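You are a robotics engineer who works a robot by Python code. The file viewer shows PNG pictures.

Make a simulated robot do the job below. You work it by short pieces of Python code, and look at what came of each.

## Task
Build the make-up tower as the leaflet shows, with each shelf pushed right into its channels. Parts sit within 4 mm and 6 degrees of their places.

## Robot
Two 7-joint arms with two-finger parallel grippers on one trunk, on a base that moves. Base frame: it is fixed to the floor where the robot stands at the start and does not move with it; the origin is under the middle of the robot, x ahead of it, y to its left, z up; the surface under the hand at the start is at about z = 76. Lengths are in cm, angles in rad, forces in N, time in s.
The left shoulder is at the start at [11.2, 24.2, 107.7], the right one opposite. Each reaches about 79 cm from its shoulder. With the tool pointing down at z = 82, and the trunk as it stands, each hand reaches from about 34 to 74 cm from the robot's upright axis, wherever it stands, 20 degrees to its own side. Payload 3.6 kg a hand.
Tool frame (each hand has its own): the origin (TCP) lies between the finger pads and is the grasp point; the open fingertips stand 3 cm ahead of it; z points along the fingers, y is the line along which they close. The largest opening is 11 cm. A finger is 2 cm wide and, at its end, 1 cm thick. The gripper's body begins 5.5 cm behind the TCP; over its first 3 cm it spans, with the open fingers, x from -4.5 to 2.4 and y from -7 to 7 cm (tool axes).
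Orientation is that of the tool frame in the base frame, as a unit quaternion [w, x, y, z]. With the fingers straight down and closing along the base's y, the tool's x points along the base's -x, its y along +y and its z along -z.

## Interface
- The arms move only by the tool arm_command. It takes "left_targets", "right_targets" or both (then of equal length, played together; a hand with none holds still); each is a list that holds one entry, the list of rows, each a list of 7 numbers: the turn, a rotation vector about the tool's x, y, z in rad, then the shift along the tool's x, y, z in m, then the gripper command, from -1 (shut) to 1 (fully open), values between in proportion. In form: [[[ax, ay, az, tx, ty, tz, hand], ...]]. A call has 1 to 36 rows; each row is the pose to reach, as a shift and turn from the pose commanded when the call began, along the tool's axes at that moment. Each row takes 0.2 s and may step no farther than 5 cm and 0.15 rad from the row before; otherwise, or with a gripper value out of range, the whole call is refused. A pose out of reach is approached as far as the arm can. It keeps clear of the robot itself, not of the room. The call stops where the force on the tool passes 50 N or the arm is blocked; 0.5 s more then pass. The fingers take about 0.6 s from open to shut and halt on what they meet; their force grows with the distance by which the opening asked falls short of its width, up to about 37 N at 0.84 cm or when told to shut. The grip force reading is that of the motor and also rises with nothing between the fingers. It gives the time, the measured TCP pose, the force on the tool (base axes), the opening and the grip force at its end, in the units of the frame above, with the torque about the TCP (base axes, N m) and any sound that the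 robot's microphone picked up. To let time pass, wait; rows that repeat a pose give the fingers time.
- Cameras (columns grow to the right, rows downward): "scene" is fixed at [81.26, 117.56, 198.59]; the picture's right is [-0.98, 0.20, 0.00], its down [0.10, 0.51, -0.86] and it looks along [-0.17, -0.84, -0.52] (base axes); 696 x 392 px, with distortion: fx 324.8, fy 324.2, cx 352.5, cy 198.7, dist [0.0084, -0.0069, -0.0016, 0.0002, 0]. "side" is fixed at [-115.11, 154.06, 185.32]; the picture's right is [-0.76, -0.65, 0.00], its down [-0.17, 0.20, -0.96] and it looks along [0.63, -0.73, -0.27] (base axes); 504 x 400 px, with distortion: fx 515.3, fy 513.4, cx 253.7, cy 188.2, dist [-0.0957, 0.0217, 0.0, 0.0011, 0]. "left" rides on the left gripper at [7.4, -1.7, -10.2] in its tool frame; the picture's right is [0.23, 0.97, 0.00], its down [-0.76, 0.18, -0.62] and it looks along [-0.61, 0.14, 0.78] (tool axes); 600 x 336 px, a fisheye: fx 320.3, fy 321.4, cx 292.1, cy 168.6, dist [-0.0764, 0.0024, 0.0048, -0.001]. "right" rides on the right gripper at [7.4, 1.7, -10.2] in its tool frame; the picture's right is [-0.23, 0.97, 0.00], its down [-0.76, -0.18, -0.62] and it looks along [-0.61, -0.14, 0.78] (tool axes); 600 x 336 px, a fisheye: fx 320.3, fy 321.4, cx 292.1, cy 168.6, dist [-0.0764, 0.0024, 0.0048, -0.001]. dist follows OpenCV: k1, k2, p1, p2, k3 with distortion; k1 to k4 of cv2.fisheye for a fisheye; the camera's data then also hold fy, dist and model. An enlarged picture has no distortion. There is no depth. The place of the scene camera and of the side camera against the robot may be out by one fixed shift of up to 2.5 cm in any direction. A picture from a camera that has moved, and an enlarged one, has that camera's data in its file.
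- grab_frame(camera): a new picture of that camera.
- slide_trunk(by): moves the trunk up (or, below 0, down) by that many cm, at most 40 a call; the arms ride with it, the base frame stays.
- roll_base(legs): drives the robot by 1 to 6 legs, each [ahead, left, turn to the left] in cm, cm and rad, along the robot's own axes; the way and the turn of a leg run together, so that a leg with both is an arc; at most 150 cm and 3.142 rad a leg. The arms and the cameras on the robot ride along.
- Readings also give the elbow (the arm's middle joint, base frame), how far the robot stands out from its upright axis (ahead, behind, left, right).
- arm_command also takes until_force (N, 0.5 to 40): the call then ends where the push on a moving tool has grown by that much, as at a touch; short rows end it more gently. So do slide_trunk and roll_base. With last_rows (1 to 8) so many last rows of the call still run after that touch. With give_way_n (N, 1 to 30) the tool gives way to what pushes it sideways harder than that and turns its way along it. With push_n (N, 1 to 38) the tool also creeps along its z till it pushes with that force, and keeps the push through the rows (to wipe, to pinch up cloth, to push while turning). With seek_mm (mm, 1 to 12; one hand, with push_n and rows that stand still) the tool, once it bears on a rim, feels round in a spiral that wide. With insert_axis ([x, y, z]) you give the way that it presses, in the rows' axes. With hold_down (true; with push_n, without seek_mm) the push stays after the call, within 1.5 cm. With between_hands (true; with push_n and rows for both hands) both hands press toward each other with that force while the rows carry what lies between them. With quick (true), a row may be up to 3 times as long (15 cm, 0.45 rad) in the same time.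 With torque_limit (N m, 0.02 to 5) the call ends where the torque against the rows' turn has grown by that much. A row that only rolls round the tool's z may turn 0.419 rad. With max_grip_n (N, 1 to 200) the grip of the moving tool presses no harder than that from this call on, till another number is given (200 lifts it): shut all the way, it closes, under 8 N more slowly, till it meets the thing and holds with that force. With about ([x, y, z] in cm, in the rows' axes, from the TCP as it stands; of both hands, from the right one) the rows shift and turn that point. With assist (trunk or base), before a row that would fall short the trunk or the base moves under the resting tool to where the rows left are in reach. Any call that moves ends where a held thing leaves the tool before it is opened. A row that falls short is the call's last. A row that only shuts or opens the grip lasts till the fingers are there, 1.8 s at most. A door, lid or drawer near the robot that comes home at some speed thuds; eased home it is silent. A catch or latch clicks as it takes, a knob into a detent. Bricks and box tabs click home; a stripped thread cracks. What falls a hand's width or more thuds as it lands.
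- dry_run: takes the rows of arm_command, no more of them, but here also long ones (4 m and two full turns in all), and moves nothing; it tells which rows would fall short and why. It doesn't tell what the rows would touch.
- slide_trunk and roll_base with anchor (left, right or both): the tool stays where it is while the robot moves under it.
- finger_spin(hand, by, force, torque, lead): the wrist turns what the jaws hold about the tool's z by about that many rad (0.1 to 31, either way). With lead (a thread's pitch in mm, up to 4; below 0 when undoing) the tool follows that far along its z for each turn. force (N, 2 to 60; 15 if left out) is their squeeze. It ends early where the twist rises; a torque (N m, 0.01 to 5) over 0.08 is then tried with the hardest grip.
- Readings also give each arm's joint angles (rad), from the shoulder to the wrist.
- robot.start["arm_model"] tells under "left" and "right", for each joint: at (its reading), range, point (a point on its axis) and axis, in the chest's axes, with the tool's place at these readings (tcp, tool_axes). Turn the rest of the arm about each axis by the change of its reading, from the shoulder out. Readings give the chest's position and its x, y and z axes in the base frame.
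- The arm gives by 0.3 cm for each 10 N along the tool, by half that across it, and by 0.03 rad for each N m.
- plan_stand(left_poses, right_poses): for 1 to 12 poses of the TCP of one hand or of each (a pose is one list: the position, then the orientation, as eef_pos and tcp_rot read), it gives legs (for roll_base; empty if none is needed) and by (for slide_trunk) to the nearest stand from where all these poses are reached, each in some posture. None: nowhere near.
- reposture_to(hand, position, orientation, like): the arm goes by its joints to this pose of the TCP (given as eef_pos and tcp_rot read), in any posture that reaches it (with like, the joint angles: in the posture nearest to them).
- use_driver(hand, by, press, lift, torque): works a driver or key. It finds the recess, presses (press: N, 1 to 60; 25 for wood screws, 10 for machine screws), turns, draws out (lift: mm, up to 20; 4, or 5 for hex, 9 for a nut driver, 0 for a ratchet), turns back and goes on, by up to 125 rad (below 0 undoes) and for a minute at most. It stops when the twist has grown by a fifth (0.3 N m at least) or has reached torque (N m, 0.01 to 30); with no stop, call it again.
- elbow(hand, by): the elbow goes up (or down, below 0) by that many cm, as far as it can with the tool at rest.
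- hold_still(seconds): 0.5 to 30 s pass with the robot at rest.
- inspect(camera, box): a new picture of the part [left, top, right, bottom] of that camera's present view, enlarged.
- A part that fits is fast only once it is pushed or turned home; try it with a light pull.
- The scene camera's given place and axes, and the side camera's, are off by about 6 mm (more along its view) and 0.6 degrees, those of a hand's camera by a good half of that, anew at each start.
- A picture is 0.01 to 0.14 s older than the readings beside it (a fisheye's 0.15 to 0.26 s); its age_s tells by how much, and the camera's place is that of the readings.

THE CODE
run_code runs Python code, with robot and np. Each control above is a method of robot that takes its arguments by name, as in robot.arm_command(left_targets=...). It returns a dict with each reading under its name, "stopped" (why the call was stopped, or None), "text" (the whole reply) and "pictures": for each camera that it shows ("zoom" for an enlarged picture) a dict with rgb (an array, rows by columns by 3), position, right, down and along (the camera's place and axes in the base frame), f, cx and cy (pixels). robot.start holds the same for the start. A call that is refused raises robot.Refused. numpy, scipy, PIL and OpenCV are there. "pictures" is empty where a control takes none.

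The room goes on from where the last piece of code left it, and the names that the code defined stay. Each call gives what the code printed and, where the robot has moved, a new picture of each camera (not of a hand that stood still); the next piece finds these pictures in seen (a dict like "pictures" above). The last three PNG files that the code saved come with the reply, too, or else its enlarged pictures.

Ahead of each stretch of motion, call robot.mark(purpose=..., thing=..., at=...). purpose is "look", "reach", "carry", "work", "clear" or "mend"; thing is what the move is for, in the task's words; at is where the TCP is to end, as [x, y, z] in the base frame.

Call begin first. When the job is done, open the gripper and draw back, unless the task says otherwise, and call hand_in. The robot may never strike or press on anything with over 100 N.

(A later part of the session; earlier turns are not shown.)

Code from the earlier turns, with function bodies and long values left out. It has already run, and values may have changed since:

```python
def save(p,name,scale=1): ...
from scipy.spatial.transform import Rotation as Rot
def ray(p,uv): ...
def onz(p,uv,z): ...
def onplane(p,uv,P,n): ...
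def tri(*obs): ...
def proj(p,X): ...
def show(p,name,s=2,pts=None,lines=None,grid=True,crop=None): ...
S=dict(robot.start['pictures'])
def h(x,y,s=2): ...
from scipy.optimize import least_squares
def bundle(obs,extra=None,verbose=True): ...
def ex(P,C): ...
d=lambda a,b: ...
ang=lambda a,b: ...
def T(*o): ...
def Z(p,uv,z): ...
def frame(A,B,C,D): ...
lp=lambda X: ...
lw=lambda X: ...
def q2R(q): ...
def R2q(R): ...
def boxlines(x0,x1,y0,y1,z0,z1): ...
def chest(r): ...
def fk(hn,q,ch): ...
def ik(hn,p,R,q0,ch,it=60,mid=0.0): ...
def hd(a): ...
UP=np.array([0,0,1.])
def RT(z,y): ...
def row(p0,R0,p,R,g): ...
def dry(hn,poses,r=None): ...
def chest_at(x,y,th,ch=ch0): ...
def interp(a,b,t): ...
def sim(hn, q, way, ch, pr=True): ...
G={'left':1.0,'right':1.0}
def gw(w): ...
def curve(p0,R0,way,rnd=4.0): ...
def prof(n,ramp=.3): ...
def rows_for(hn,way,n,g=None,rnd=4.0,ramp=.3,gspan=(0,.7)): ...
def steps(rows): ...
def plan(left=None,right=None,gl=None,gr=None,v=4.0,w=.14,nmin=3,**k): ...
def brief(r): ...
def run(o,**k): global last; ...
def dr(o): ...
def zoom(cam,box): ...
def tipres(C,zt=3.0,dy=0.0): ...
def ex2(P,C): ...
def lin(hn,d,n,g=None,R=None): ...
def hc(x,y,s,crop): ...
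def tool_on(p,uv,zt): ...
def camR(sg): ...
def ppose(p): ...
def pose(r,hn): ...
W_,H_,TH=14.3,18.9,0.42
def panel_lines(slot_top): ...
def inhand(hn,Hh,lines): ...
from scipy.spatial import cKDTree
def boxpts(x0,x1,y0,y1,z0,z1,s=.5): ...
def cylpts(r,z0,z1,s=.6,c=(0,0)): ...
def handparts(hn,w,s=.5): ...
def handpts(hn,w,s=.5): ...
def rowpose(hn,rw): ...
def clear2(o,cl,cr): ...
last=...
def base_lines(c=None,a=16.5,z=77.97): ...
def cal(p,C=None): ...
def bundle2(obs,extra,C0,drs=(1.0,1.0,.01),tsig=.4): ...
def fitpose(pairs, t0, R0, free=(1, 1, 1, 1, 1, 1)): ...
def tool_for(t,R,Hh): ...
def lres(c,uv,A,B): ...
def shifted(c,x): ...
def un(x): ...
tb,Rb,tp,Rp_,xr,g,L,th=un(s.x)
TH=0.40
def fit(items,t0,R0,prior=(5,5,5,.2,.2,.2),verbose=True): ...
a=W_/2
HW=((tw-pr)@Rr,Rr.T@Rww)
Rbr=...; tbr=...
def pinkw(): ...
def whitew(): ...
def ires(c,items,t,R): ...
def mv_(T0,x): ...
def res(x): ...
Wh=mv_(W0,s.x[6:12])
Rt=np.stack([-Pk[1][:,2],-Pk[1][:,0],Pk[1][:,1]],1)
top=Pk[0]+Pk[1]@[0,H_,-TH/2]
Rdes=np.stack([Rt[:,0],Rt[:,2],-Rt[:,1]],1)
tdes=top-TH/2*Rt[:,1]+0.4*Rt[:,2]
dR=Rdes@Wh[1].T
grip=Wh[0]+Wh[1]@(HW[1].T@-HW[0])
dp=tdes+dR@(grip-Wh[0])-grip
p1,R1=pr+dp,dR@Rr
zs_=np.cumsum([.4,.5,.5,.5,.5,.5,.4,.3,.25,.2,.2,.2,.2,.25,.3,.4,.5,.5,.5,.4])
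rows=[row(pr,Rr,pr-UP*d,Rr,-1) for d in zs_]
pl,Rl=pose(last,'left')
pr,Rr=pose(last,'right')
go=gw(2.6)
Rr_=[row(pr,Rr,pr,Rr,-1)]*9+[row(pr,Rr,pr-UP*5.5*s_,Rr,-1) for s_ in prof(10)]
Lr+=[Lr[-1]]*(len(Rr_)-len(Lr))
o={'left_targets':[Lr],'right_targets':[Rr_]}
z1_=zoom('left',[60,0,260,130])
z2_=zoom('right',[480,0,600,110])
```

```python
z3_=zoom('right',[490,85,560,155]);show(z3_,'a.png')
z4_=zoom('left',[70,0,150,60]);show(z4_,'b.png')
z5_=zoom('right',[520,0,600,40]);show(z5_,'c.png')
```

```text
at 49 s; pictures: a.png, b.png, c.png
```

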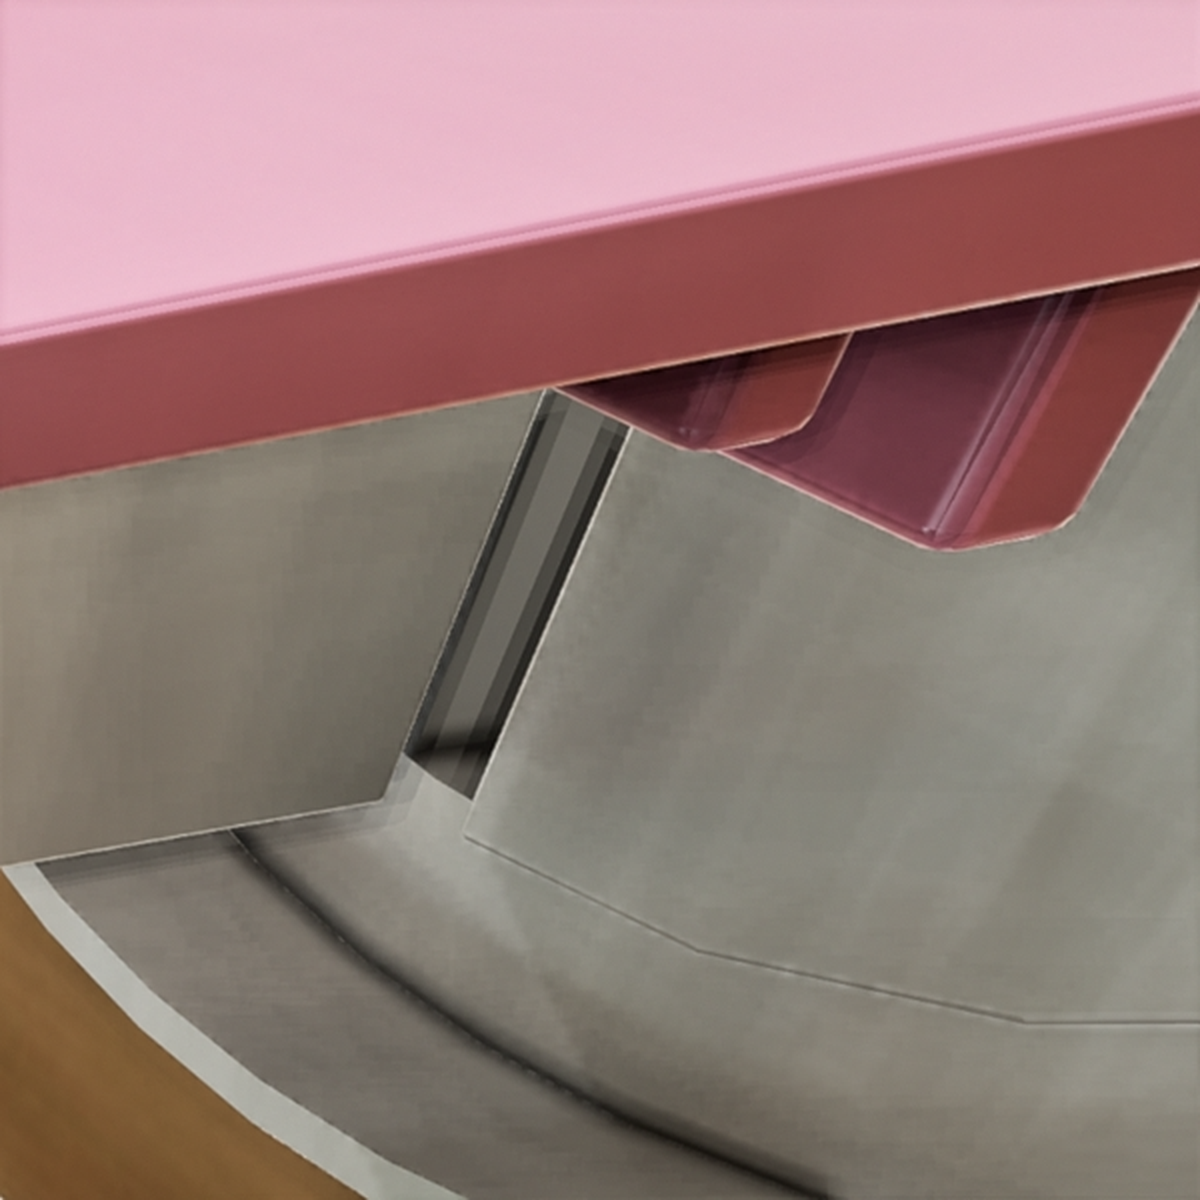

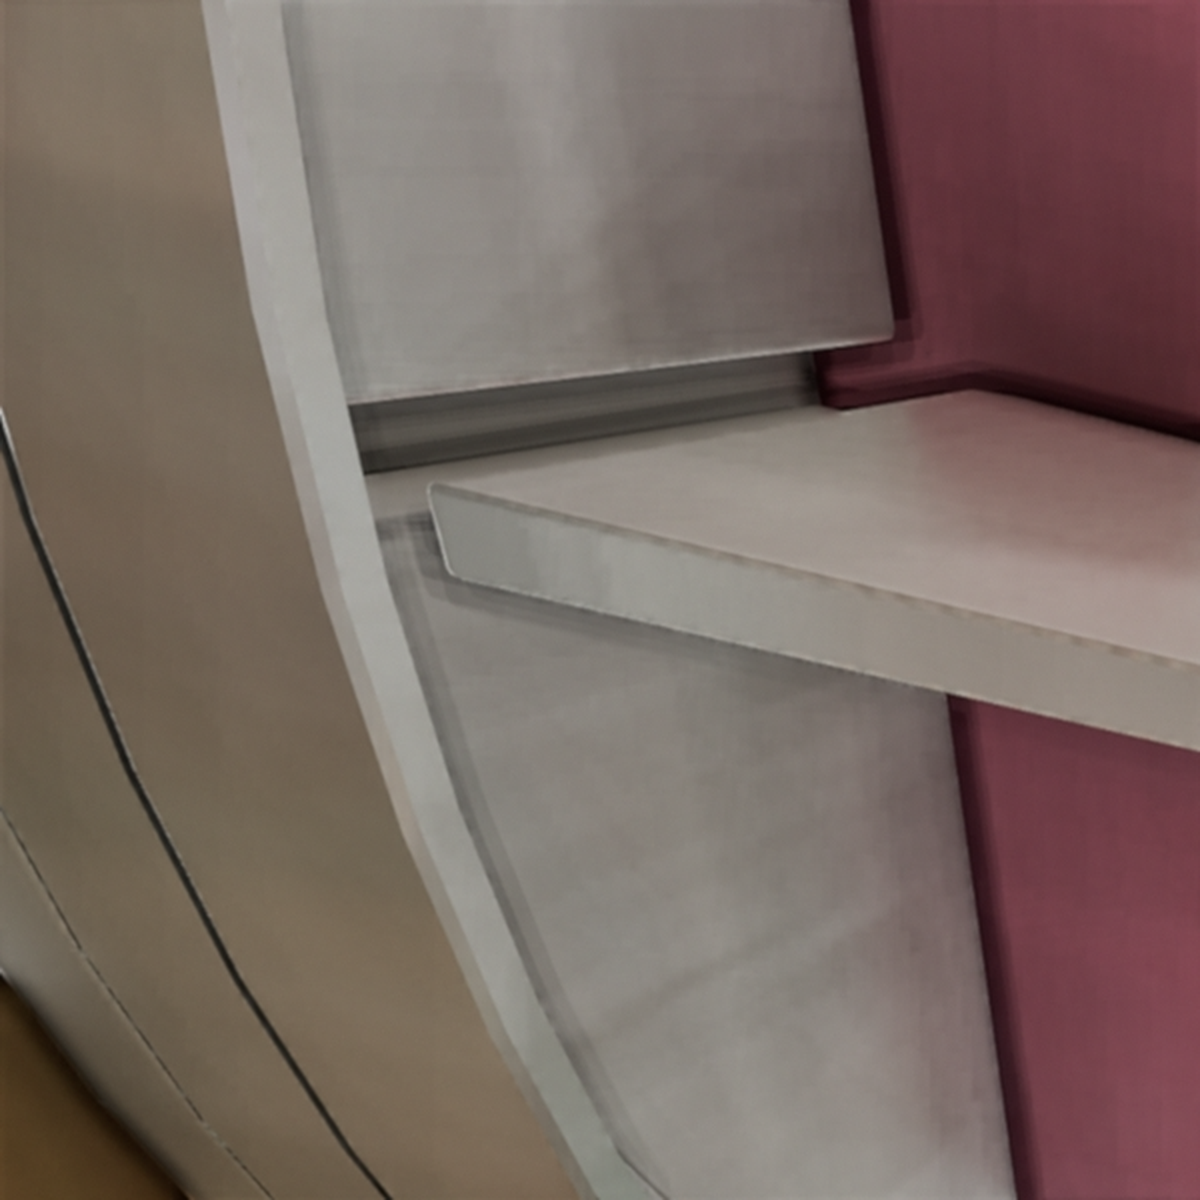

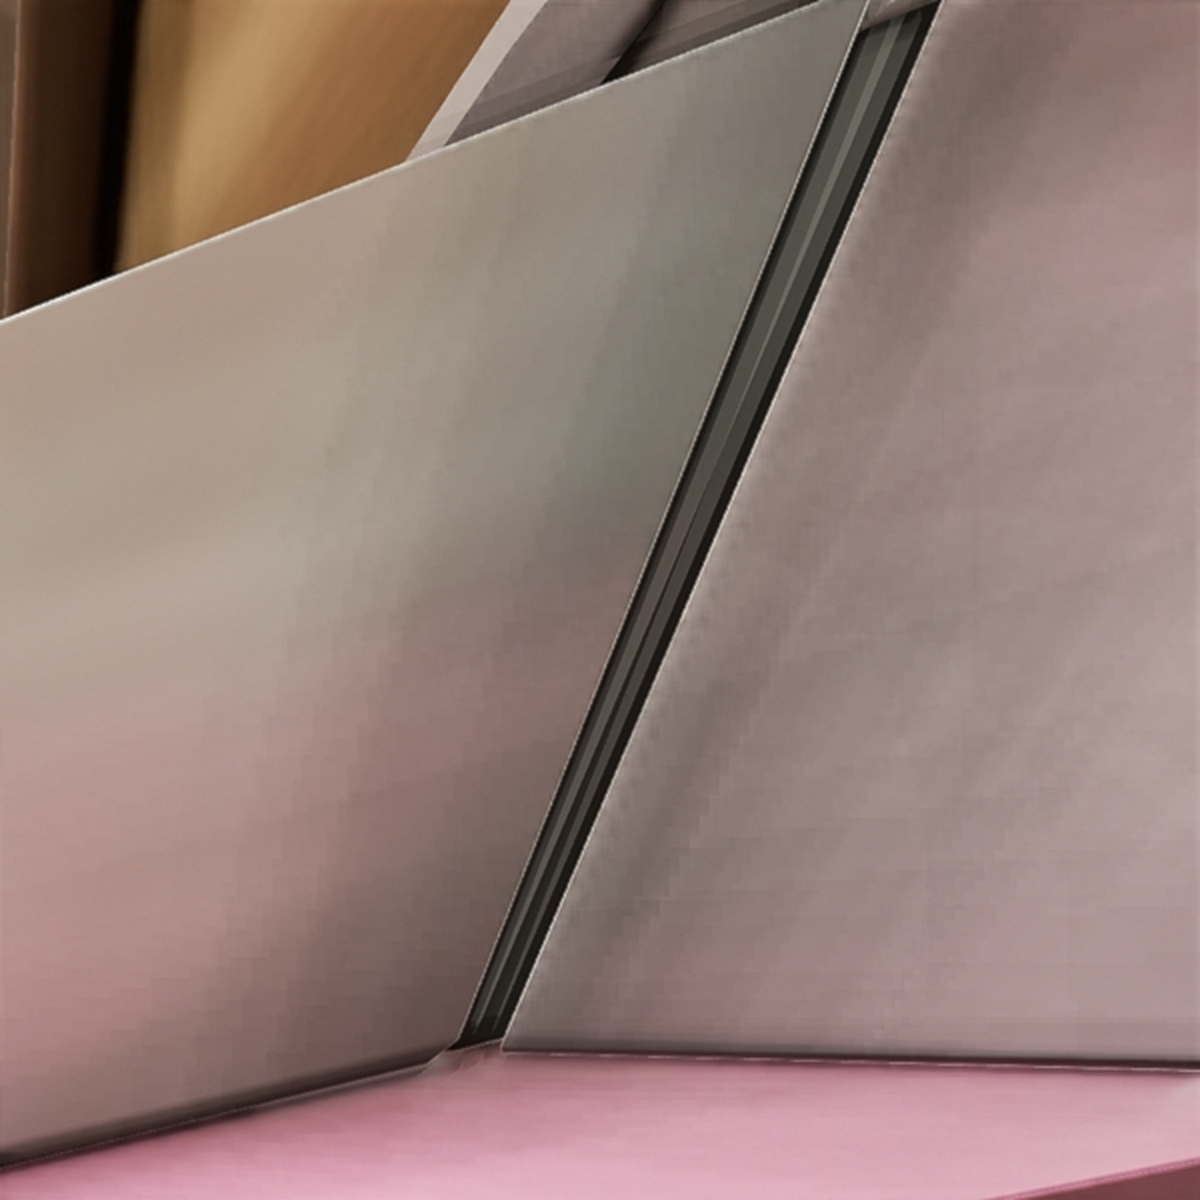

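```python
c1,c2,c3,c4,c5=[cal(z) for z in(z1_,z2_,z3_,z4_,z5_)];W0=whitew();B0=(tbr,Rbr)
def res(x):
    Wh=mv_(W0,x[:6]);B=mv_(B0,x[6:12]);d1=shifted(c1,x[12:]);d4=shifted(c4,x[12:])
    r=ires(c3,[((383,799),[-a,0,0]),((0,866),[-a,0,0],[-a,3,0]),((544,388),[-a,0,0],[0,0,0])],*Wh)
    r+=ires(c5,[((869,0),[a,0,0],[0,0,0]),((455,1043),[.53,0,0]),((0,319),[a,0,0],[a,5,0]),((816,0),[a,0,0],[a,5,0])],*Wh)
    r+=ires(d4,[((428,485),[-a,0,-TH]),((450,575),[-a,0,0]),((1200,659),[-a,0,-TH],[-a,3,-TH]),((1200,751),[-a,0,0],[-a,3,0]),((965,390),[-a,0,-TH],[0,0,-TH])],*Wh)
    r+=ires(c3,[((474,800),[-L,-g,0]),((634,428),[-L,-g,0],[0,-g,0]),((402,752),[-L,-g,0],[-L,g,0])],*B)
    r+=ires(c5,[((941,0),[L,-g,0],[0,-g,0]),((502,1050),[g,-g,0]),((1200,1069),[g,0,0],[g,-4,0])],*B)
    r+=ires(d4,[((895,338),[-g,g,0]),((349,404),[-g,g,0],[-6,g,0]),((849,0),[-g,0,0],[-g,3,0]),((1013,1200),[-g,0,0],[-g,-3,0]),((400,518),[-g,-g,0],[-6,-g,0])],*B)
    return np.array(r+list(x[:3]/.05)+list(x[3:6]/.003)+list(x[6:9]/.5)+list(x[9:11]/.006)+[x[11]/.02]+list(x[12:15]/.5)+list(x[15:]/.012))
s=least_squares(res,np.zeros(18),loss='soft_l1');print(s.fun.round(1),s.x)
Wh=mv_(W0,s.x[:6]);B=mv_(B0,s.x[6:12])
for m in([a,0,-TH/2],[-a,0,-TH/2],[0,H_,-TH/2]): print(m,(Wh[0]+Wh[1]@m-B[0])@B[1])
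print(B)
```

```text
[-0.4  0.2  0.3 -0.1 -1.1  1.9 -3.9 -0.2  0.3  0.2  1.8 -0.4 -4.3 -5.8  5.1 -0.1  0.5  0.3  0.7 -0.4  0.8 -1.6  0.7  0.3  0.1 -0.2 -1.1  0.   0.1
  1.8 -0.4 -0.4 -0.6 -0.4  0.2 -1.6  0.1 -0.4 -0.1  0.4 -0.8  0.  -0.5 -0.2 -0.9  0.  -0.4 -0. ] [-0.021 -0.019 -0.029 -0.001  0.001 -0.005  0.045 -0.178 -0.062  0.002 -0.005  0.001 -0.239 -0.112 -0.468  0.    -0.005 -0.   ]
[7.15, 0, -0.2] [ 7.243 -0.055  0.527]
[-7.15, 0, -0.2] [-7.056 -0.134  0.631]
[0, 18.9, -0.2] [ 0.23   0.103 19.478]
(array([ 59.667, -21.001,  77.117]), array([[ 0.959, -0.283, -0.005],
       [ 0.283,  0.959, -0.008],
       [ 0.007,  0.006,  1.   ]]))
at 49 s; pictures: none, as the robot has not moved
```

```python
TH=0.47
s=least_squares(res,np.zeros(18),loss='soft_l1');print(s.fun.round(1))
Wh=mv_(W0,s.x[:6]);B=mv_(B0,s.x[6:12])
for m in([a,0,-TH/2],[-a,0,-TH/2],[0,H_,-TH/2]): print(m,(Wh[0]+Wh[1]@m-B[0])@B[1])
pr,Rr=pose(last,'right')
Rt=B[1];Rdes=np.stack([Rt[:,0],Rt[:,2],-Rt[:,1]],1);tdes=B[0]-TH/2*Rt[:,1]+0.35*Rt[:,2]
dRv=Rot.from_matrix(Rdes@Wh[1].T).as_rotvec();dRv[:2]*=.5;dR=Rot.from_rotvec(dRv).as_matrix()
dp=tdes+dR@(pr-Wh[0])-pr;print(dp,dRv)
p1,R1=pr+dp,dR@Rr
rows=[row(pr,Rr,p1,R1,-1)]*2+[row(pr,Rr,p1-UP*.1*(i+1),R1,-1) for i in range(18)]
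robot.mark(purpose='work',thing='press the white panel into the base groove',at=list(map(float,p1-UP*1.1)))
r=run({'right_targets':[rows]},until_force=8)
z=zoom('left',[60,0,420,130]);show(z,'a.png')
z=zoom('right',[480,0,600,160]);show(z,'b.png',s=1.5)
```

```text
[-0.4  0.4  0.3 -0.2 -1.   1.9 -3.8 -0.2  0.2 -0.5 -0.5  0.7 -0.  -4.1  1.  -0.   0.5  0.1  0.8 -0.4  0.7 -1.9  1.3  0.3  0.   0.1 -0.9  0.2  0.1
  1.7 -0.4 -0.4 -0.6 -0.6  0.2 -1.7  0.  -0.3 -0.2  0.6 -0.4  0.1 -0.4 -0.1 -0.6 -0.1  0.3 -0. ]
[7.15, 0, -0.235] [ 7.266 -0.084  0.586]
[-7.15, 0, -0.235] [-7.033 -0.134  0.663]
[0, 18.9, -0.235] [ 0.218  0.136 19.522]
[-0.166 -0.008 -0.307] [ 0.007 -0.001 -0.003]
t 52.5 stopped stopped in row 16 (right hand): the force on the tool changed by as much as was asked; the commanded pose now lies on the row's line, as far along as the tool got
left [48.94, -27.94, 89.78] [0.424, 0.421, 0.564, 0.569] F [-0.5, 0.4, -0.4] T [-0.02, -0.01, -0.01] w 2.53 gf 0.1 q [1.602, 0.127, -2.011, 2.059, 0.867, -2.73, 1.487] elb [32.83, -6.04, 99.16]
right [57.07, -25.27, 89.82] [0.705, -0.695, -0.1, 0.099] F [0.7, 0.6, 0.1] T [-0.03, 0.06, -0.04] w 1.2 gf 35.6 q [0.942, 0.248, -0.552, 1.328, -1.515, 1.302, -0.103] elb [40.77, -62.04, 85.14]
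right joints allow a turn about the tool's z of: [3.142, -2.793] | robot x, y, heading: [0.98, -42.62, 0.296] | chest position: [9.74, -39.78, 107.94] | stopped in row 16 (right hand): the force on the tool changed by as much as was asked; the commanded pose now lies on the row's line, as far along as the tool got
at 52 s; pictures: scene, right, side, a.png, b.png
```

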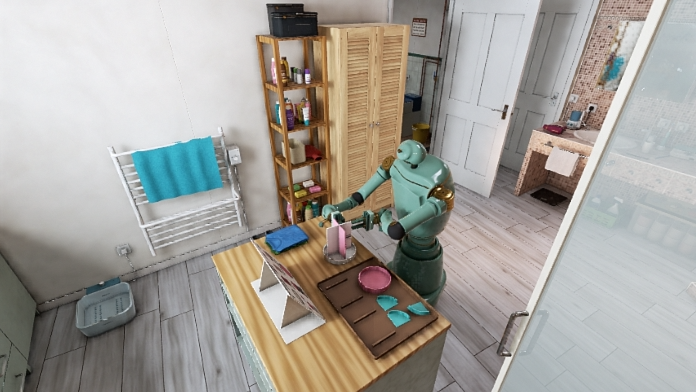

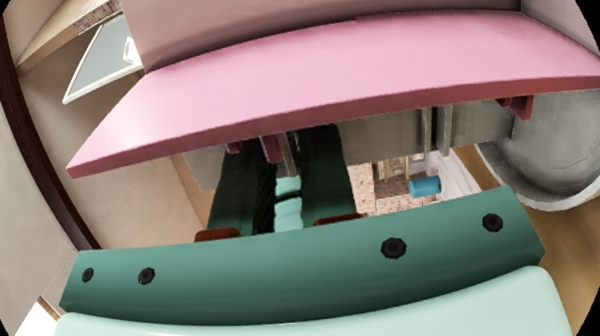

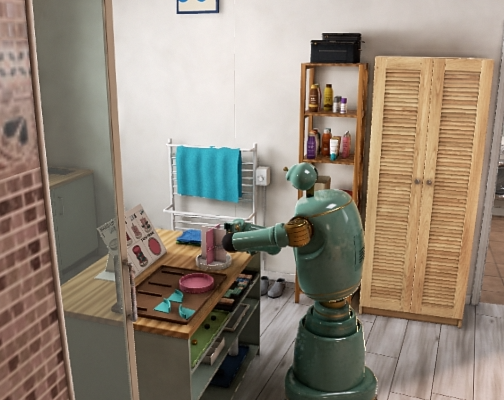

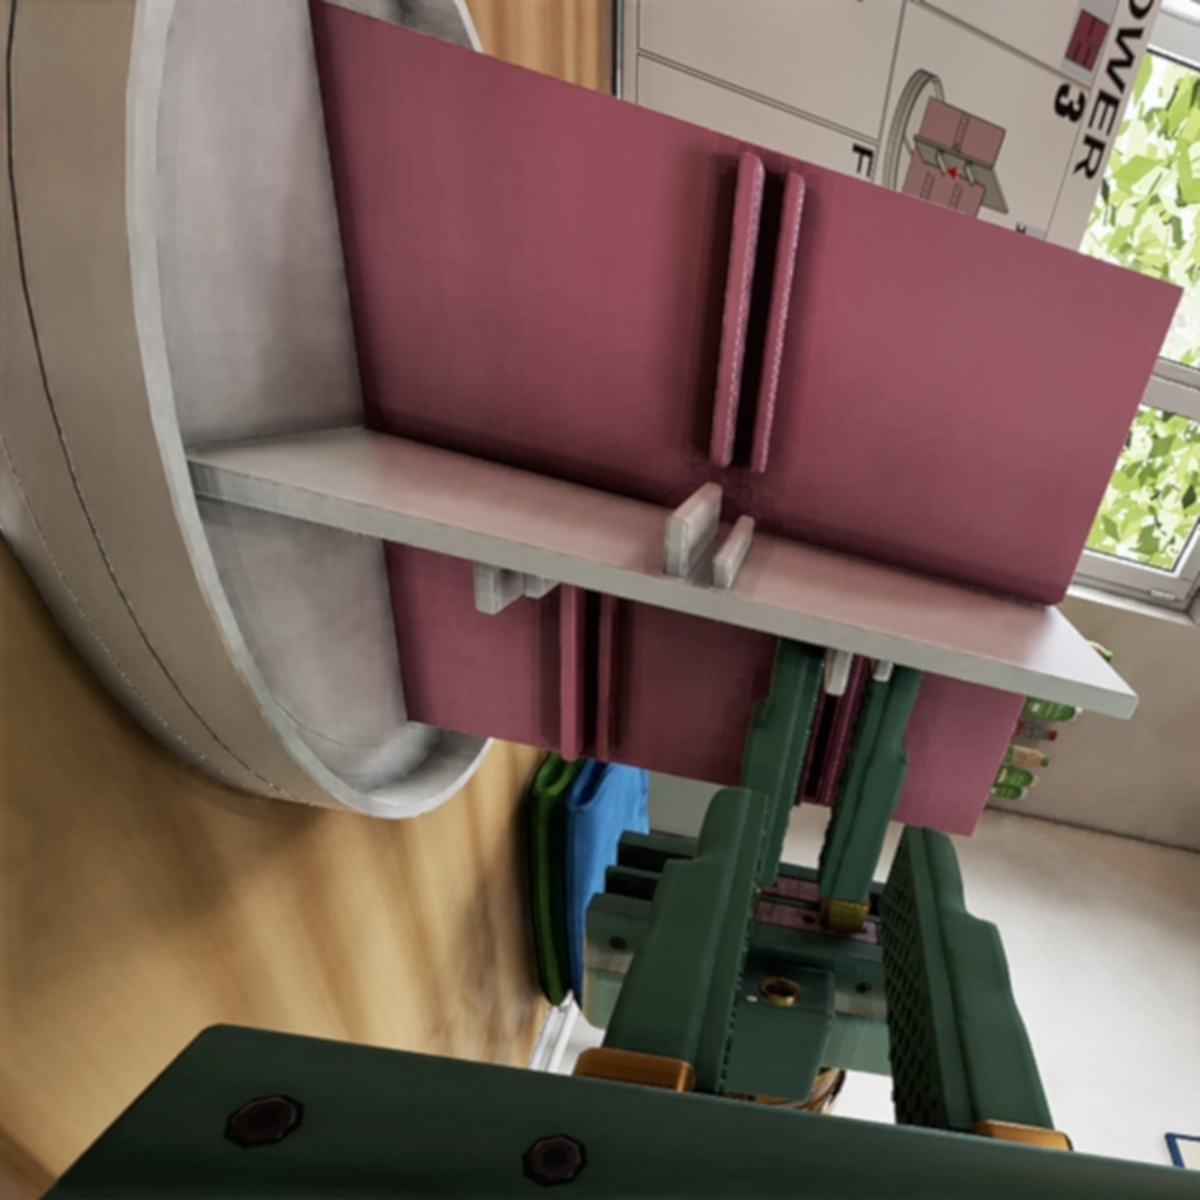

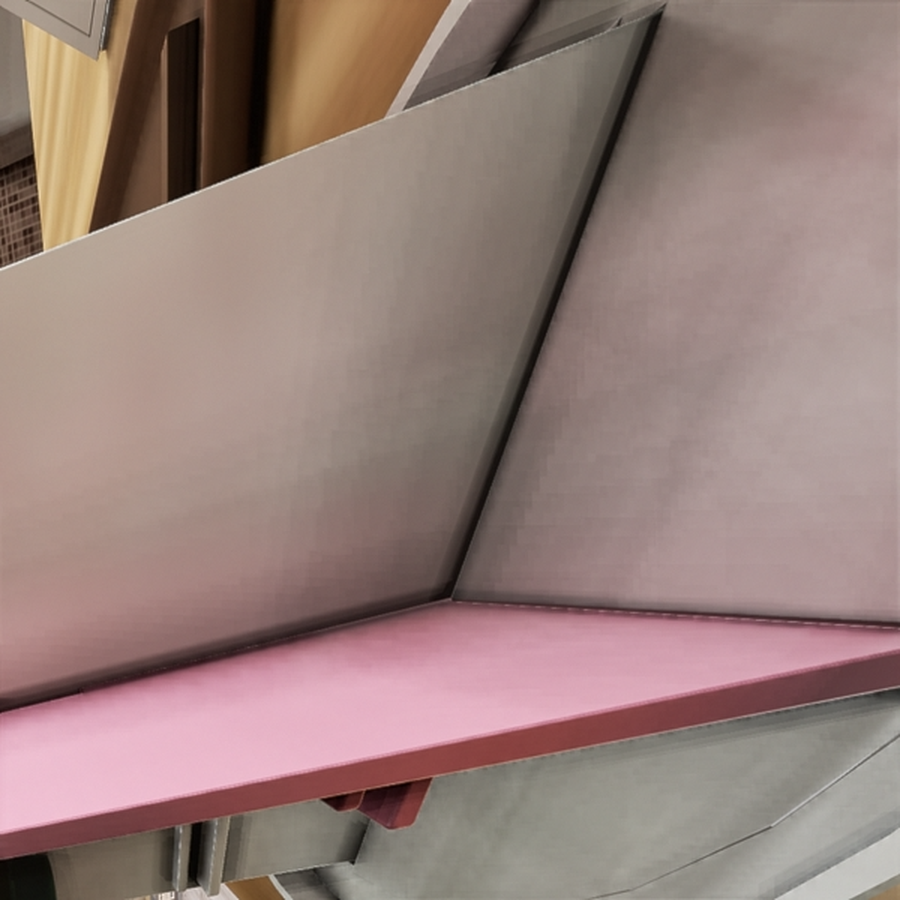

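```python
zt=z
for hn,uvs in(('right',[(60,308),(77,252),(517,188),(541,247)]),('left',[(43,266),(77,196),(484,260),(503,315)])):
    p,R=ppose(S[hn]);print(hn,[((onplane(cal(S[hn]),uv,p+R@[2.4,0,0],R[:,0])-p)@R).round(2).tolist() for uv in uvs])
def handparts(hn,w,s=.3):
    sg=-1 if hn=='left' else 1;w=w/2
    return {'fin':np.vstack([boxpts(-1,1,k*w,k*(w+1.05),.5,3,s) for k in(1,-1)]+[boxpts(-1,1,k*w,k*(w+1.5),-4.5,.5,s) for k in(1,-1)]+[boxpts(-1.3,1.3,k*w,k*(w+1.6),-5.5,-4.3,s) for k in(1,-1)]),
     'house':boxpts(-2.4,2.4,-5.6,5.6,-10.6,-5.5,s),'box':boxpts(-4.5,-2.3,-2,2,-10.6,-6,s),
     'cam':boxpts(6,10,sg*1.7-1.7,sg*1.7+1.7,-13,-8.5,s),'wrist':np.vstack([cylpts(3.8,-16,-10.6),cylpts(5.2,-24,-15)])}
ht=TH/2
def tower_boxes(levels):
    # quadrant frame: x along panel A, y along panel B, z from the panels' bottom
    b=[([-a,-ht,0],[a,ht,H_]),([-ht,-a,0],[ht,a,H_])]
    for v in levels:
        for lo,hi,hh in((v-.32,v,1.0),(v+.6,v+.86,.5)):
            b+=[([1.6,ht,lo],[6.9,ht+hh,hi]),([ht,1.6,lo],[ht+hh,6.9,hi])]
    return np.array(b,float)
def dbox(X,Bx):
    d=np.maximum(Bx[None,:,0]-X[:,None],X[:,None]-Bx[None,:,1]);return (np.linalg.norm(np.maximum(d,0),axis=2)+np.minimum(d.max(2),0)).min()
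RS,WT=7.25,2.15
def grasp_in_shelf(phi,al,dep,sg):
    # shelf frame: tip at origin, floor's underside z=0; al>0 leans the hand toward smaller phi
    rad=hd(phi);tan=hd(phi-90);al=np.radians(al)
    zt_=-(UP*np.cos(al)+tan*np.sin(al));R=RT(zt_,sg*rad)
    return rad*RS+UP*(WT-dep)-zt_*3,R
def clearance(phi,al,dep,sg,lev,levels,w=.3,off=(0,0,0)):
    p,R=grasp_in_shelf(phi,al,dep,sg);p=p+[ht+.03,ht+.03,lev+.1]+np.array(off);Bx=tower_boxes(levels)
    return {k:round(dbox(v@R.T+p,Bx),2) for k,v in HPARTS[w].items()}
HPARTS={w:handparts('left',w) for w in(.3,1.3)}
for nm,lev,levels in(('low',5.86,[5.86,12.86]),('mid',9.36,[9.36])):
    print(nm)
    out=[]
    for phi in(45,50,55,60,65,70,74,77):
        best=None
        for al in(0,8,12,16,20,25,30,40,50,60,70):
            for sg in(1,-1):
                c=clearance(phi,al,1.0,sg,lev,levels);out.append((min(c.values()),phi,al,sg,c))
    out.sort(key=lambda x:-x[0])
    for o_ in out[:6]:print(o_)
    for o_ in [x for x in out if x[2]<=30][:6]:print('  ',o_)
```

```text
right [[2.4, -5.39, -7.44], [2.4, -5.6, -5.51], [2.4, 5.66, -5.66], [2.4, 5.43, -7.25]]
left [[2.4, -5.21, -7.52], [2.4, -5.27, -5.49], [2.4, 5.3, -5.55], [2.4, 5.29, -7.41]]
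low
(np.float64(1.24), 55, 70, 1, {'fin': np.float64(1.68), 'house': np.float64(1.24), 'box': np.float64(3.73), 'cam': np.float64(1.92), 'wrist': np.float64(5.99)})
(np.float64(1.24), 55, 70, -1, {'fin': np.float64(1.68), 'house': np.float64(1.24), 'box': np.float64(1.83), 'cam': np.float64(7.86), 'wrist': np.float64(5.99)})
(np.float64(1.2), 50, 70, 1, {'fin': np.float64(1.2), 'house': np.float64(1.57), 'box': np.float64(3.84), 'cam': np.float64(2.21), 'wrist': np.float64(6.2)})
(np.float64(1.2), 50, 70, -1, {'fin': np.float64(1.2), 'house': np.float64(1.57), 'box': np.float64(1.79), 'cam': np.float64(7.94), 'wrist': np.float64(6.2)})
(np.float64(0.97), 60, 70, 1, {'fin': np.float64(2.13), 'house': np.float64(0.97), 'box': np.float64(3.75), 'cam': np.float64(1.84), 'wrist': np.float64(5.86)})
(np.float64(0.97), 60, 70, -1, {'fin': np.float64(2.13), 'house': np.float64(0.97), 'box': np.float64(2.06), 'cam': np.float64(7.88), 'wrist': np.float64(5.85)})
   (np.float64(0.32), 77, 16, 1, {'fin': np.float64(0.45), 'house': np.float64(0.32), 'box': np.float64(3.31), 'cam': np.float64(1.08), 'wrist': np.float64(2.66)})
   (np.float64(0.13), 77, 20, 1, {'fin': np.float64(0.48), 'house': np.float64(0.13), 'box': np.float64(3.17), 'cam': np.float64(1.07), 'wrist': np.float64(2.36)})
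   (np.float64(0.09), 77, 20, -1, {'fin': np.float64(0.48), 'house': np.float64(0.13), 'box': np.float64(0.09), 'cam': np.float64(6.4), 'wrist': np.float64(2.35)})
   (np.float64(0.08), 77, 25, 1, {'fin': np.float64(0.51), 'house': np.float64(0.08), 'box': np.float64(3.04), 'cam': np.float64(1.21), 'wrist': np.float64(2.04)})
   (np.float64(0.08), 77, 25, -1, {'fin': np.float64(0.51), 'house': np.float64(0.08), 'box': np.float64(0.94), 'cam': np.float64(6.64), 'wrist': np.float64(2.06)})
   (np.float64(0.02), 74, 16, 1, {'fin': np.float64(0.72), 'house': np.float64(0.02), 'box': np.float64(3.07), 'cam': np.float64(0.95), 'wrist': np.float64(2.38)})
mid
(np.float64(1.24), 55, 70, 1, {'fin': np.float64(1.68), 'house': np.float64(1.24), 'box': np.float64(3.73), 'cam': np.float64(3.12), 'wrist': np.float64(5.99)})
(np.float64(1.24), 55, 70, -1, {'fin': np.float64(1.68), 'house': np.float64(1.24), 'box': np.float64(1.83), 'cam': np.float64(7.86), 'wrist': np.float64(5.99)})
(np.float64(1.2), 50, 70, 1, {'fin': np.float64(1.2), 'house': np.float64(1.57), 'box': np.float64(3.84), 'cam': np.float64(3.41), 'wrist': np.float64(6.2)})
(np.float64(1.2), 50, 70, -1, {'fin': np.float64(1.2), 'house': np.float64(1.57), 'box': np.float64(1.79), 'cam': np.float64(7.94), 'wrist': np.float64(6.2)})
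(np.float64(0.97), 60, 70, 1, {'fin': np.float64(2.13), 'house': np.float64(0.97), 'box': np.float64(3.75), 'cam': np.float64(2.97), 'wrist': np.float64(5.86)})
(np.float64(0.97), 60, 70, -1, {'fin': np.float64(2.13), 'house': np.float64(0.97), 'box': np.float64(2.06), 'cam': np.float64(7.88), 'wrist': np.float64(5.85)})
   (np.float64(0.46), 74, 12, 1, {'fin': np.float64(0.65), 'house': np.float64(0.46), 'box': np.float64(3.39), 'cam': np.float64(4.35), 'wrist': np.float64(5.27)})
   (np.float64(0.46), 74, 12, -1, {'fin': np.float64(0.65), 'house': np.float64(0.46), 'box': np.float64(1.21), 'cam': np.float64(5.88), 'wrist': np.float64(5.27)})
   (np.float64(0.45), 77, 16, 1, {'fin': np.float64(0.45), 'house': np.float64(0.54), 'box': np.float64(3.73), 'cam': np.float64(4.45), 'wrist': np.float64(5.01)})
   (np.float64(0.45), 77, 16, -1, {'fin': np.float64(0.45), 'house': np.float64(0.54), 'box': np.float64(1.37), 'cam': np.float64(6.25), 'wrist': np.float64(5.0)})
   (np.float64(0.44), 77, 12, 1, {'fin': np.float64(0.44), 'house': np.float64(0.48), 'box': np.float64(3.75), 'cam': np.float64(4.45), 'wrist': np.float64(5.42)})
   (np.float64(0.44), 77, 12, -1, {'fin': np.float64(0.44), 'house': np.float64(0.48), 'box': np.float64(1.15), 'cam': np.float64(6.18), 'wrist': np.float64(5.43)})
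at 52 s; pictures: none, as the robot has not moved
```

```python
pr,Rr=pose(last,'right')
Lb=boxlines(-2.4,2.4,-5.45,5.45,-10.6,-5.5)+boxlines(-4.5,-2.4,-2,2,-10.6,-6)+boxlines(-1,1,.6,1.65,.5,3)+boxlines(-1,1,-1.65,-.6,.5,3)
z=zoom('left',[200,90,370,250]);show(cal(z),'a.png',lines=[l@Rr.T+pr for l in Lb])
pl,Rl=pose(last,'left')
z=zoom('scene',[305,195,400,262]);show(cal(z),'b.png',lines=[l@Rl.T+pl for l in Lb[:24]]+[l@Rr.T+pr for l in Lb[:24]])
zs6=zoom('scene',[340,255,456,335]);show(cal(zs6),'c.png')
```

```text
at 52 s; pictures: a.png, b.png, c.png
```

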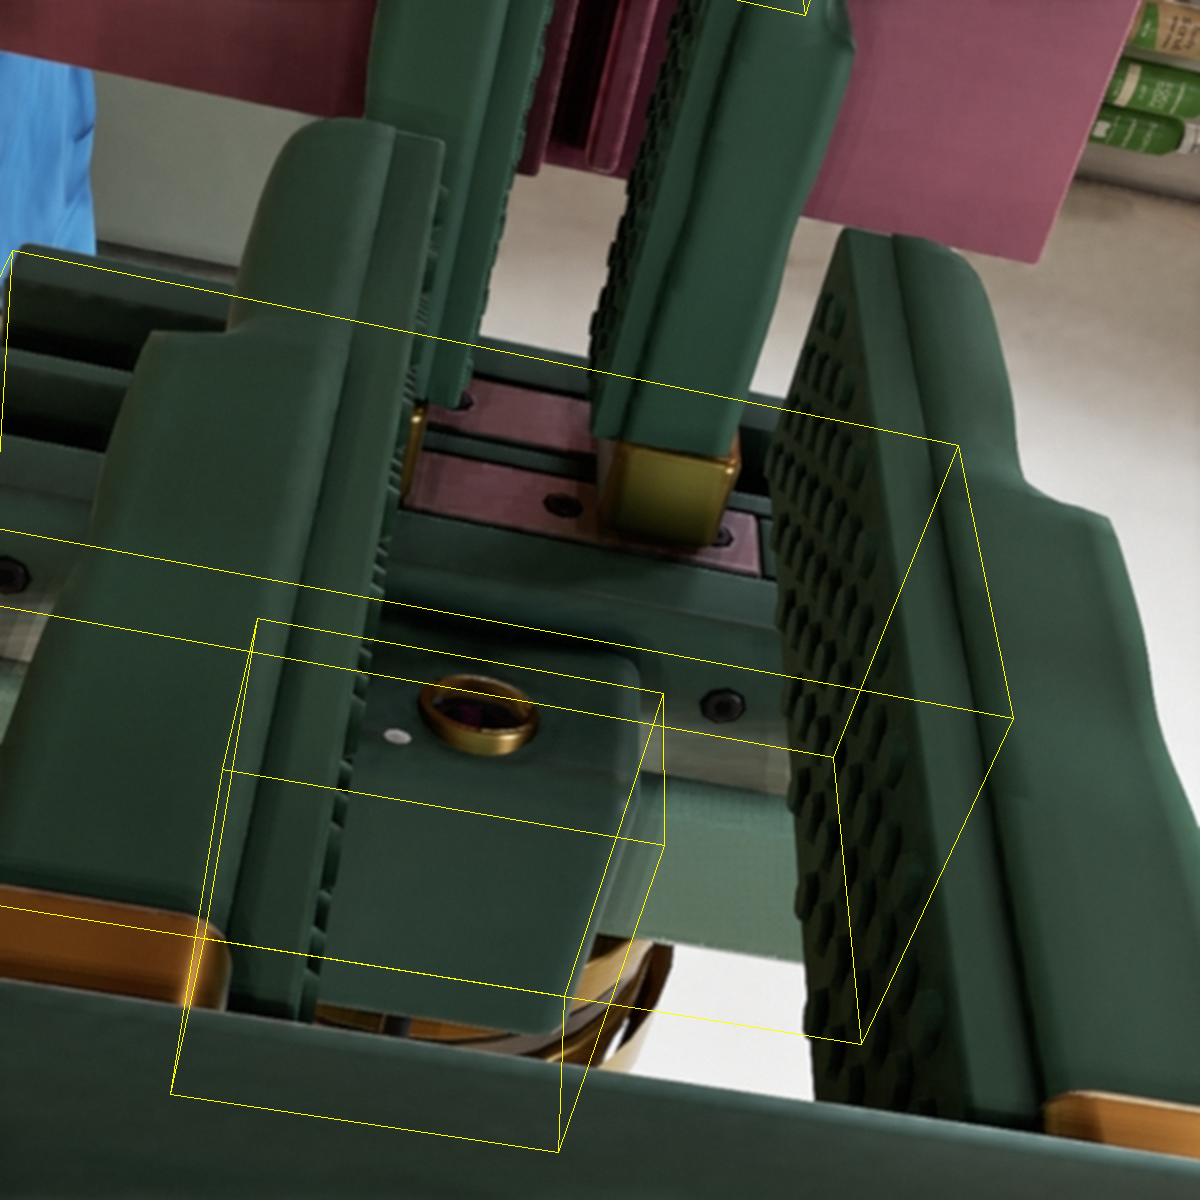

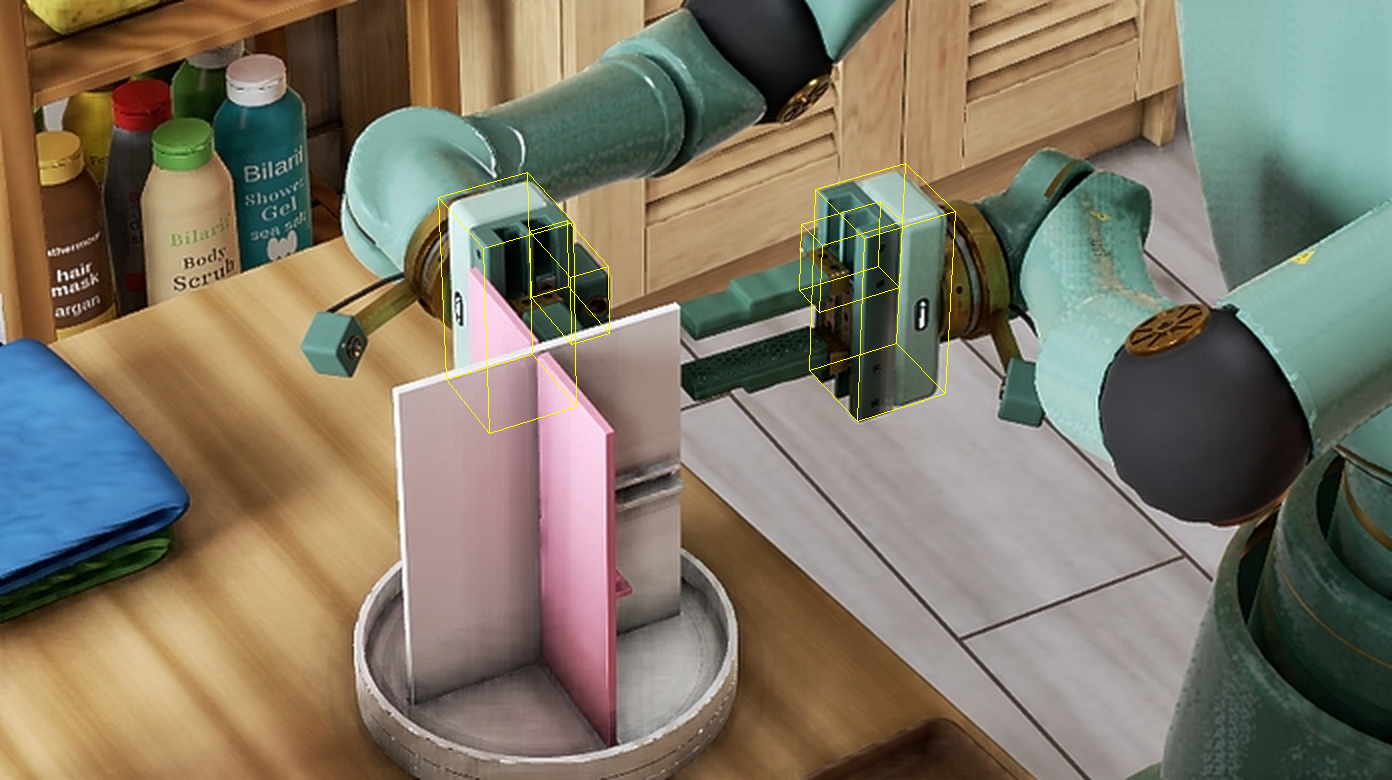

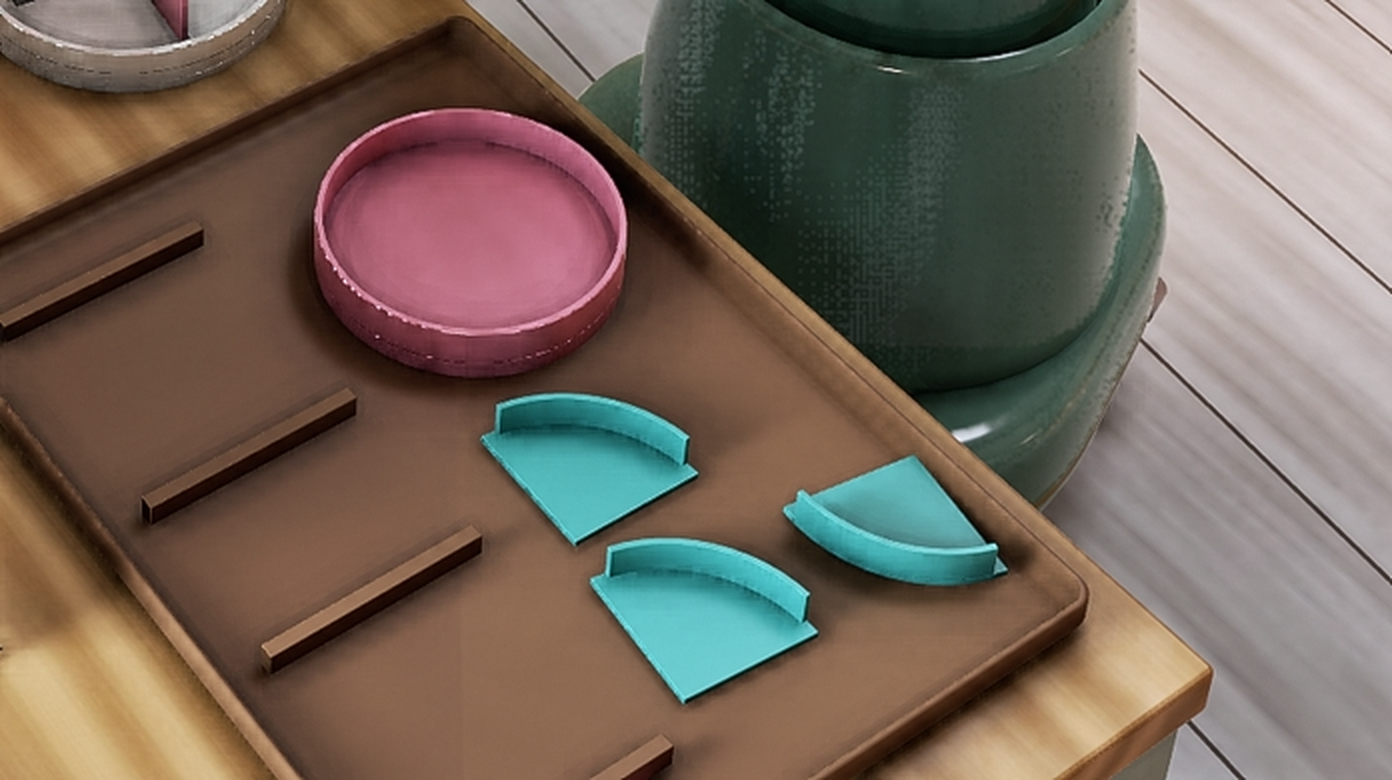

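```python
def handparts(hn,w,s=.25):
    sg=-1 if hn=='left' else 1;w=w/2
    return {'fin':np.vstack([boxpts(-1,1,k*w,k*(w+1.05),.5,3,s) for k in(1,-1)]+[boxpts(-1,1,k*w,k*(w+1.5),-4.5,.5,s) for k in(1,-1)]+[boxpts(-1.3,1.3,k*w,k*(w+1.6),-5.5,-4.3,s) for k in(1,-1)]),
     'house':boxpts(-2.4,2.4,-5.45,5.45,-10.6,-5.5,s),'box':boxpts(-4.5,-2.3,-1.8,1.8,-9.9,-5.9,s),
     'cam':boxpts(6.6,10,sg*1.7-1.5,sg*1.7+1.5,-12.7,-8.7,s),'wrist':np.vstack([cylpts(3.8,-16,-10.6),cylpts(5.2,-24,-15)])}
HPARTS={w:handparts('left',w) for w in(.3,1.3)}
for sg in(1,-1):
    out=[(min(c.values()),phi,al,sg,{k:float(v) for k,v in c.items()}) for phi in(72,74,76,77,78) for al in(12,14,16,18,20,22,25) for c in[clearance(phi,al,.9,sg,5.86,[5.86,12.86])]]
    out.sort(key=lambda x:-x[0])
    for o_ in out[:5]:print(o_)
print('mid',[clearance(phi,0,.7,1,9.36,[9.36]) for phi in(45,60)])
ZS=76.89
SH={}
for nm,(tip,pa,pb) in {'s1':((575,542),(697,472),(481,437)),'s2':((684,700),(818,632),(590,579)),'s3':((913,456),(783,508),(1007,570))}.items():
    t_,a_,b_=[Z(zs6,h(*u),ZS) for u in(tip,pa,pb)]
    aa=np.degrees(np.arctan2(*(a_-t_)[[1,0]]))%360;ab=np.degrees(np.arctan2(*(b_-t_)[[1,0]]))%360
    print(nm,t_,np.linalg.norm(a_-t_),np.linalg.norm(b_-t_),aa,ab);SH[nm]=(t_-[0,0,.3],(aa+ab-90)/2)
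print([Z(zs6,h(*u),80.0) for u in[(314,218),(628,222),(470,108),(470,335)]])
```

```text
(np.float64(0.45), 77, 16, 1, {'fin': 0.45, 'house': 0.47, 'box': 3.48, 'cam': 1.75, 'wrist': 2.69})
(np.float64(0.38), 78, 22, 1, {'fin': 0.38, 'house': 0.4, 'box': 3.38, 'cam': 1.63, 'wrist': 2.36})
(np.float64(0.37), 78, 20, 1, {'fin': 0.37, 'house': 0.4, 'box': 3.44, 'cam': 1.59, 'wrist': 2.5})
(np.float64(0.36), 76, 16, 1, {'fin': 0.56, 'house': 0.36, 'box': 3.4, 'cam': 1.68, 'wrist': 2.6})
(np.float64(0.36), 77, 18, 1, {'fin': 0.46, 'house': 0.36, 'box': 3.41, 'cam': 1.6, 'wrist': 2.54})
(np.float64(0.34), 78, 22, -1, {'fin': 0.38, 'house': 0.4, 'box': 0.34, 'cam': 7.12, 'wrist': 2.35})
(np.float64(0.28), 77, 22, -1, {'fin': 0.49, 'house': 0.28, 'box': 0.44, 'cam': 7.04, 'wrist': 2.23})
(np.float64(0.2), 78, 25, -1, {'fin': 0.4, 'house': 0.2, 'box': 0.85, 'cam': 7.24, 'wrist': 2.2})
(np.float64(0.18), 77, 25, -1, {'fin': 0.51, 'house': 0.18, 'box': 0.95, 'cam': 7.19, 'wrist': 2.08})
(np.float64(0.17), 76, 20, -1, {'fin': 0.58, 'house': 0.17, 'box': 0.2, 'cam': 6.79, 'wrist': 2.28})
mid [{'fin': np.float64(3.0), 'house': np.float64(0.51), 'box': np.float64(1.16), 'cam': np.float64(3.96), 'wrist': np.float64(5.77)}, {'fin': np.float64(1.65), 'house': np.float64(0.51), 'box': np.float64(2.66), 'cam': np.float64(4.6), 'wrist': np.float64(5.61)}]
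s1 [45.865 22.92  76.89 ] 7.4521454288449664 7.410248989502398 202.19646716074354 291.32734950678525
s2 [43.56  32.164 76.89 ] 7.447175626010057 7.42881448679153 197.59652363688016 287.39511017272986
s3 [28.449 21.217 76.89 ] 7.405050290156986 7.3804747875122585 13.521136039048637 103.96843111405497
[array([54.073,  3.219, 80.   ]), array([38.432,  6.619, 80.   ]), array([44.201, -3.023, 80.   ]), array([48.278, 12.395, 80.   ])]
at 52 s; pictures: none, as the robot has not moved
```

```python
TW=np.array([59.85,-20.85,76.66]);YAW=16.5;Xp=hd(YAW);Yp=hd(YAW+90)
def Rz(d): return Rot.from_rotvec([0,0,np.radians(d)]).as_matrix()
def tower_world():
    return np.vstack([boxpts(-a,a,-ht,ht,0,H_),boxpts(-ht,ht,-a,a,0,H_),cylpts(9.3,0,2.6)])@Rz(YAW).T+TW
def shelf_grasp(nm,phi,al,dep,sg):
    p,R=grasp_in_shelf(phi,al,dep,sg);t,an=SH[nm];return t+Rz(an)@p,Rz(an)@R
gp=shelf_grasp('s2',77.5,22,.9,-1);pre=(gp[0]+[0,0,5],gp[1]);print(gp)
pl,Rl=pose(last,'left');pr,Rr=pose(last,'right')
go=gw(2.6)
wl=[(np.array([46,-14,96.]),interp((pl,Rl),pre,.3)[1]),(np.array([42,12,94.]),interp((pl,Rl),pre,.85)[1]),pre]
Rview=RT(hd(64),-UP);view=TW+38*hd(258)+10.2*hd(64)+7.4*hd(154);view[2]=90
wr=[(pr-11*Yp,Rr),(view,Rview)]
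o=plan(left=wl,right=wr,gl=gw(1.7),v=3.6,w=.13,rnd=3)
n=len(o['left_targets'][0]);print(n)
Rr0=[row(pr,Rr,pr,Rr,g_) for g_ in(gw(1.7),gw(2.3),go,go)]
G['right']=go
Rrows=Rr0+rows_for('right',wr,n-4,rnd=3);G['right']=-1
o['right_targets']=[Rrows];print(steps(Rrows))
TWP=tower_world();tr=cKDTree(TWP)
def clear_t(o,hn,pts,tr=tr): return np.array([tr.query(pts@R.T+p)[0].min() for p,R in[rowpose(hn,r_) for r_ in o[hn+'_targets'][0]]]).round(1)
cl=handpts('left',2.6,.5);cr=handpts('right',2.6,.5)
print(clear_t(o,'left',cl),clear_t(o,'right',cr),clear2(o,cl,cr)[:,:3].T,sep='\n')
dr(o)
ch=chest(last)
ql=sim('left',last['left_joint angles'],[('w%d'%i,*w_,None) for i,w_ in enumerate(wl)]+[('grasp',*gp,None)],ch)
sim('right',last['right_joint angles'],[('w%d'%i,*w_,None) for i,w_ in enumerate(wr)],ch)
def quad(q): return TW,Rz(YAW+(180 if q=='R' else 90))
def shelf_home(q,lev): t,R=quad(q);return t+R@[ht+.03,ht+.03,lev],R
t,R=shelf_home('R',5.96);p,Rg=grasp_in_shelf(77.5,22,.9,-1)
sim('left',ql,[('up',gp[0]+[0,-10,20],gp[1],None),('front',t+R@(p+[9,4,8]),R@Rg,None),('place',t+R@p,R@Rg,None)],ch)
```

```text
(array([43.071, 24.844, 80.622]), array([[-0.924, -0.087,  0.373],
       [-0.081,  0.996,  0.033],
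       [-0.375, -0.   , -0.927]]))
23
(np.float64(2.0724709374227124), np.float64(0.0830401494749153))
[ 3.   2.4  2.1  1.8  2.7  4.8  7.6  9.1 10.5 12.5 15.  17.6 19.5 21.6 24.1 26.4 28.6 30.6 32.4 33.9 35.1 35.8 36.3]
[ 0.3  0.3  0.3  0.3  0.6  1.3  2.4  2.8  2.8  2.9  4.   5.5  6.9  8.3  9.7 11.2 12.4 13.5 14.6 15.4 16.  16.4 16.7]
[[ 4.5  4.3  4.2  4.1  5.1  7.4 11.  15.2 19.2 23.2 27.4 31.4 35.2 38.9 42.9 46.6 50.  53.3 56.2 58.5 60.4 61.6 62.2]
 [84.7 85.1 85.8 86.7 87.9 89.4 91.2 92.3 92.  91.6 91.3 91.1 90.8 90.6 90.4 89.5 87.8 86.3 85.  84.  83.2 82.7 82.5]
 [84.2 84.2 84.2 84.2 84.2 84.2 84.2 84.2 84.2 84.2 84.2 84.2 84.2 84.3 84.3 84.4 84.4 84.4 84.5 84.5 84.5 84.5 84.6]]
23 rows: every row is in reach
w0           [ 1.42  0.6  -1.39  2.42  1.08 -2.61  1.32] err 0.000 marg 0.09 elb [24.  6. 97.] wr [ 30. -22. 102.]
w1           [ 1.41  1.31 -0.99  1.98  1.69 -1.63  0.76] err 0.000 marg 0.07 elb [  5.  15. 105.] wr [ 33.   8. 110.]
w2           [ 1.33  1.18 -0.98  1.3   1.86 -1.49  0.26] err 0.000 marg 0.55 elb [  9.  14. 102.] wr [ 36.  24. 103.]
grasp        [ 1.24  1.16 -0.99  1.26  1.8  -1.34  0.19] err 0.000 marg 1.01 elb [  9.  14. 100.] wr [36. 24. 98.]
w0           [ 0.91  0.46 -0.47  1.33 -1.42  1.5  -0.24] err 0.000 marg 0.66 elb [ 41. -69.  86.] wr [ 65. -54.  90.]
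w1           [-0.    0.58 -0.01  2.34 -1.86  0.62  0.66] err 0.000 marg 0.17 elb [ 20. -80.  82.] wr [ 41. -63.  90.]
up           [ 1.66  1.19 -0.99  1.65  2.1  -1.97  0.85] err 0.000 marg 0.76 elb [  9.  15. 107.] wr [ 36.  14. 118.]
front        [ 1.84  0.04 -1.43  1.67  1.88 -2.01  2.03] err 0.000 marg 0.45 elb [ 35.  -8. 108.] wr [ 44. -35. 112.]
place        [ 1.62  0.11 -1.39  1.42  1.57 -1.81  1.61] err 0.000 marg 0.45 elb [ 34.  -7. 101.] wr [ 52. -29. 104.]
at 52 s; pictures: scene, side
```

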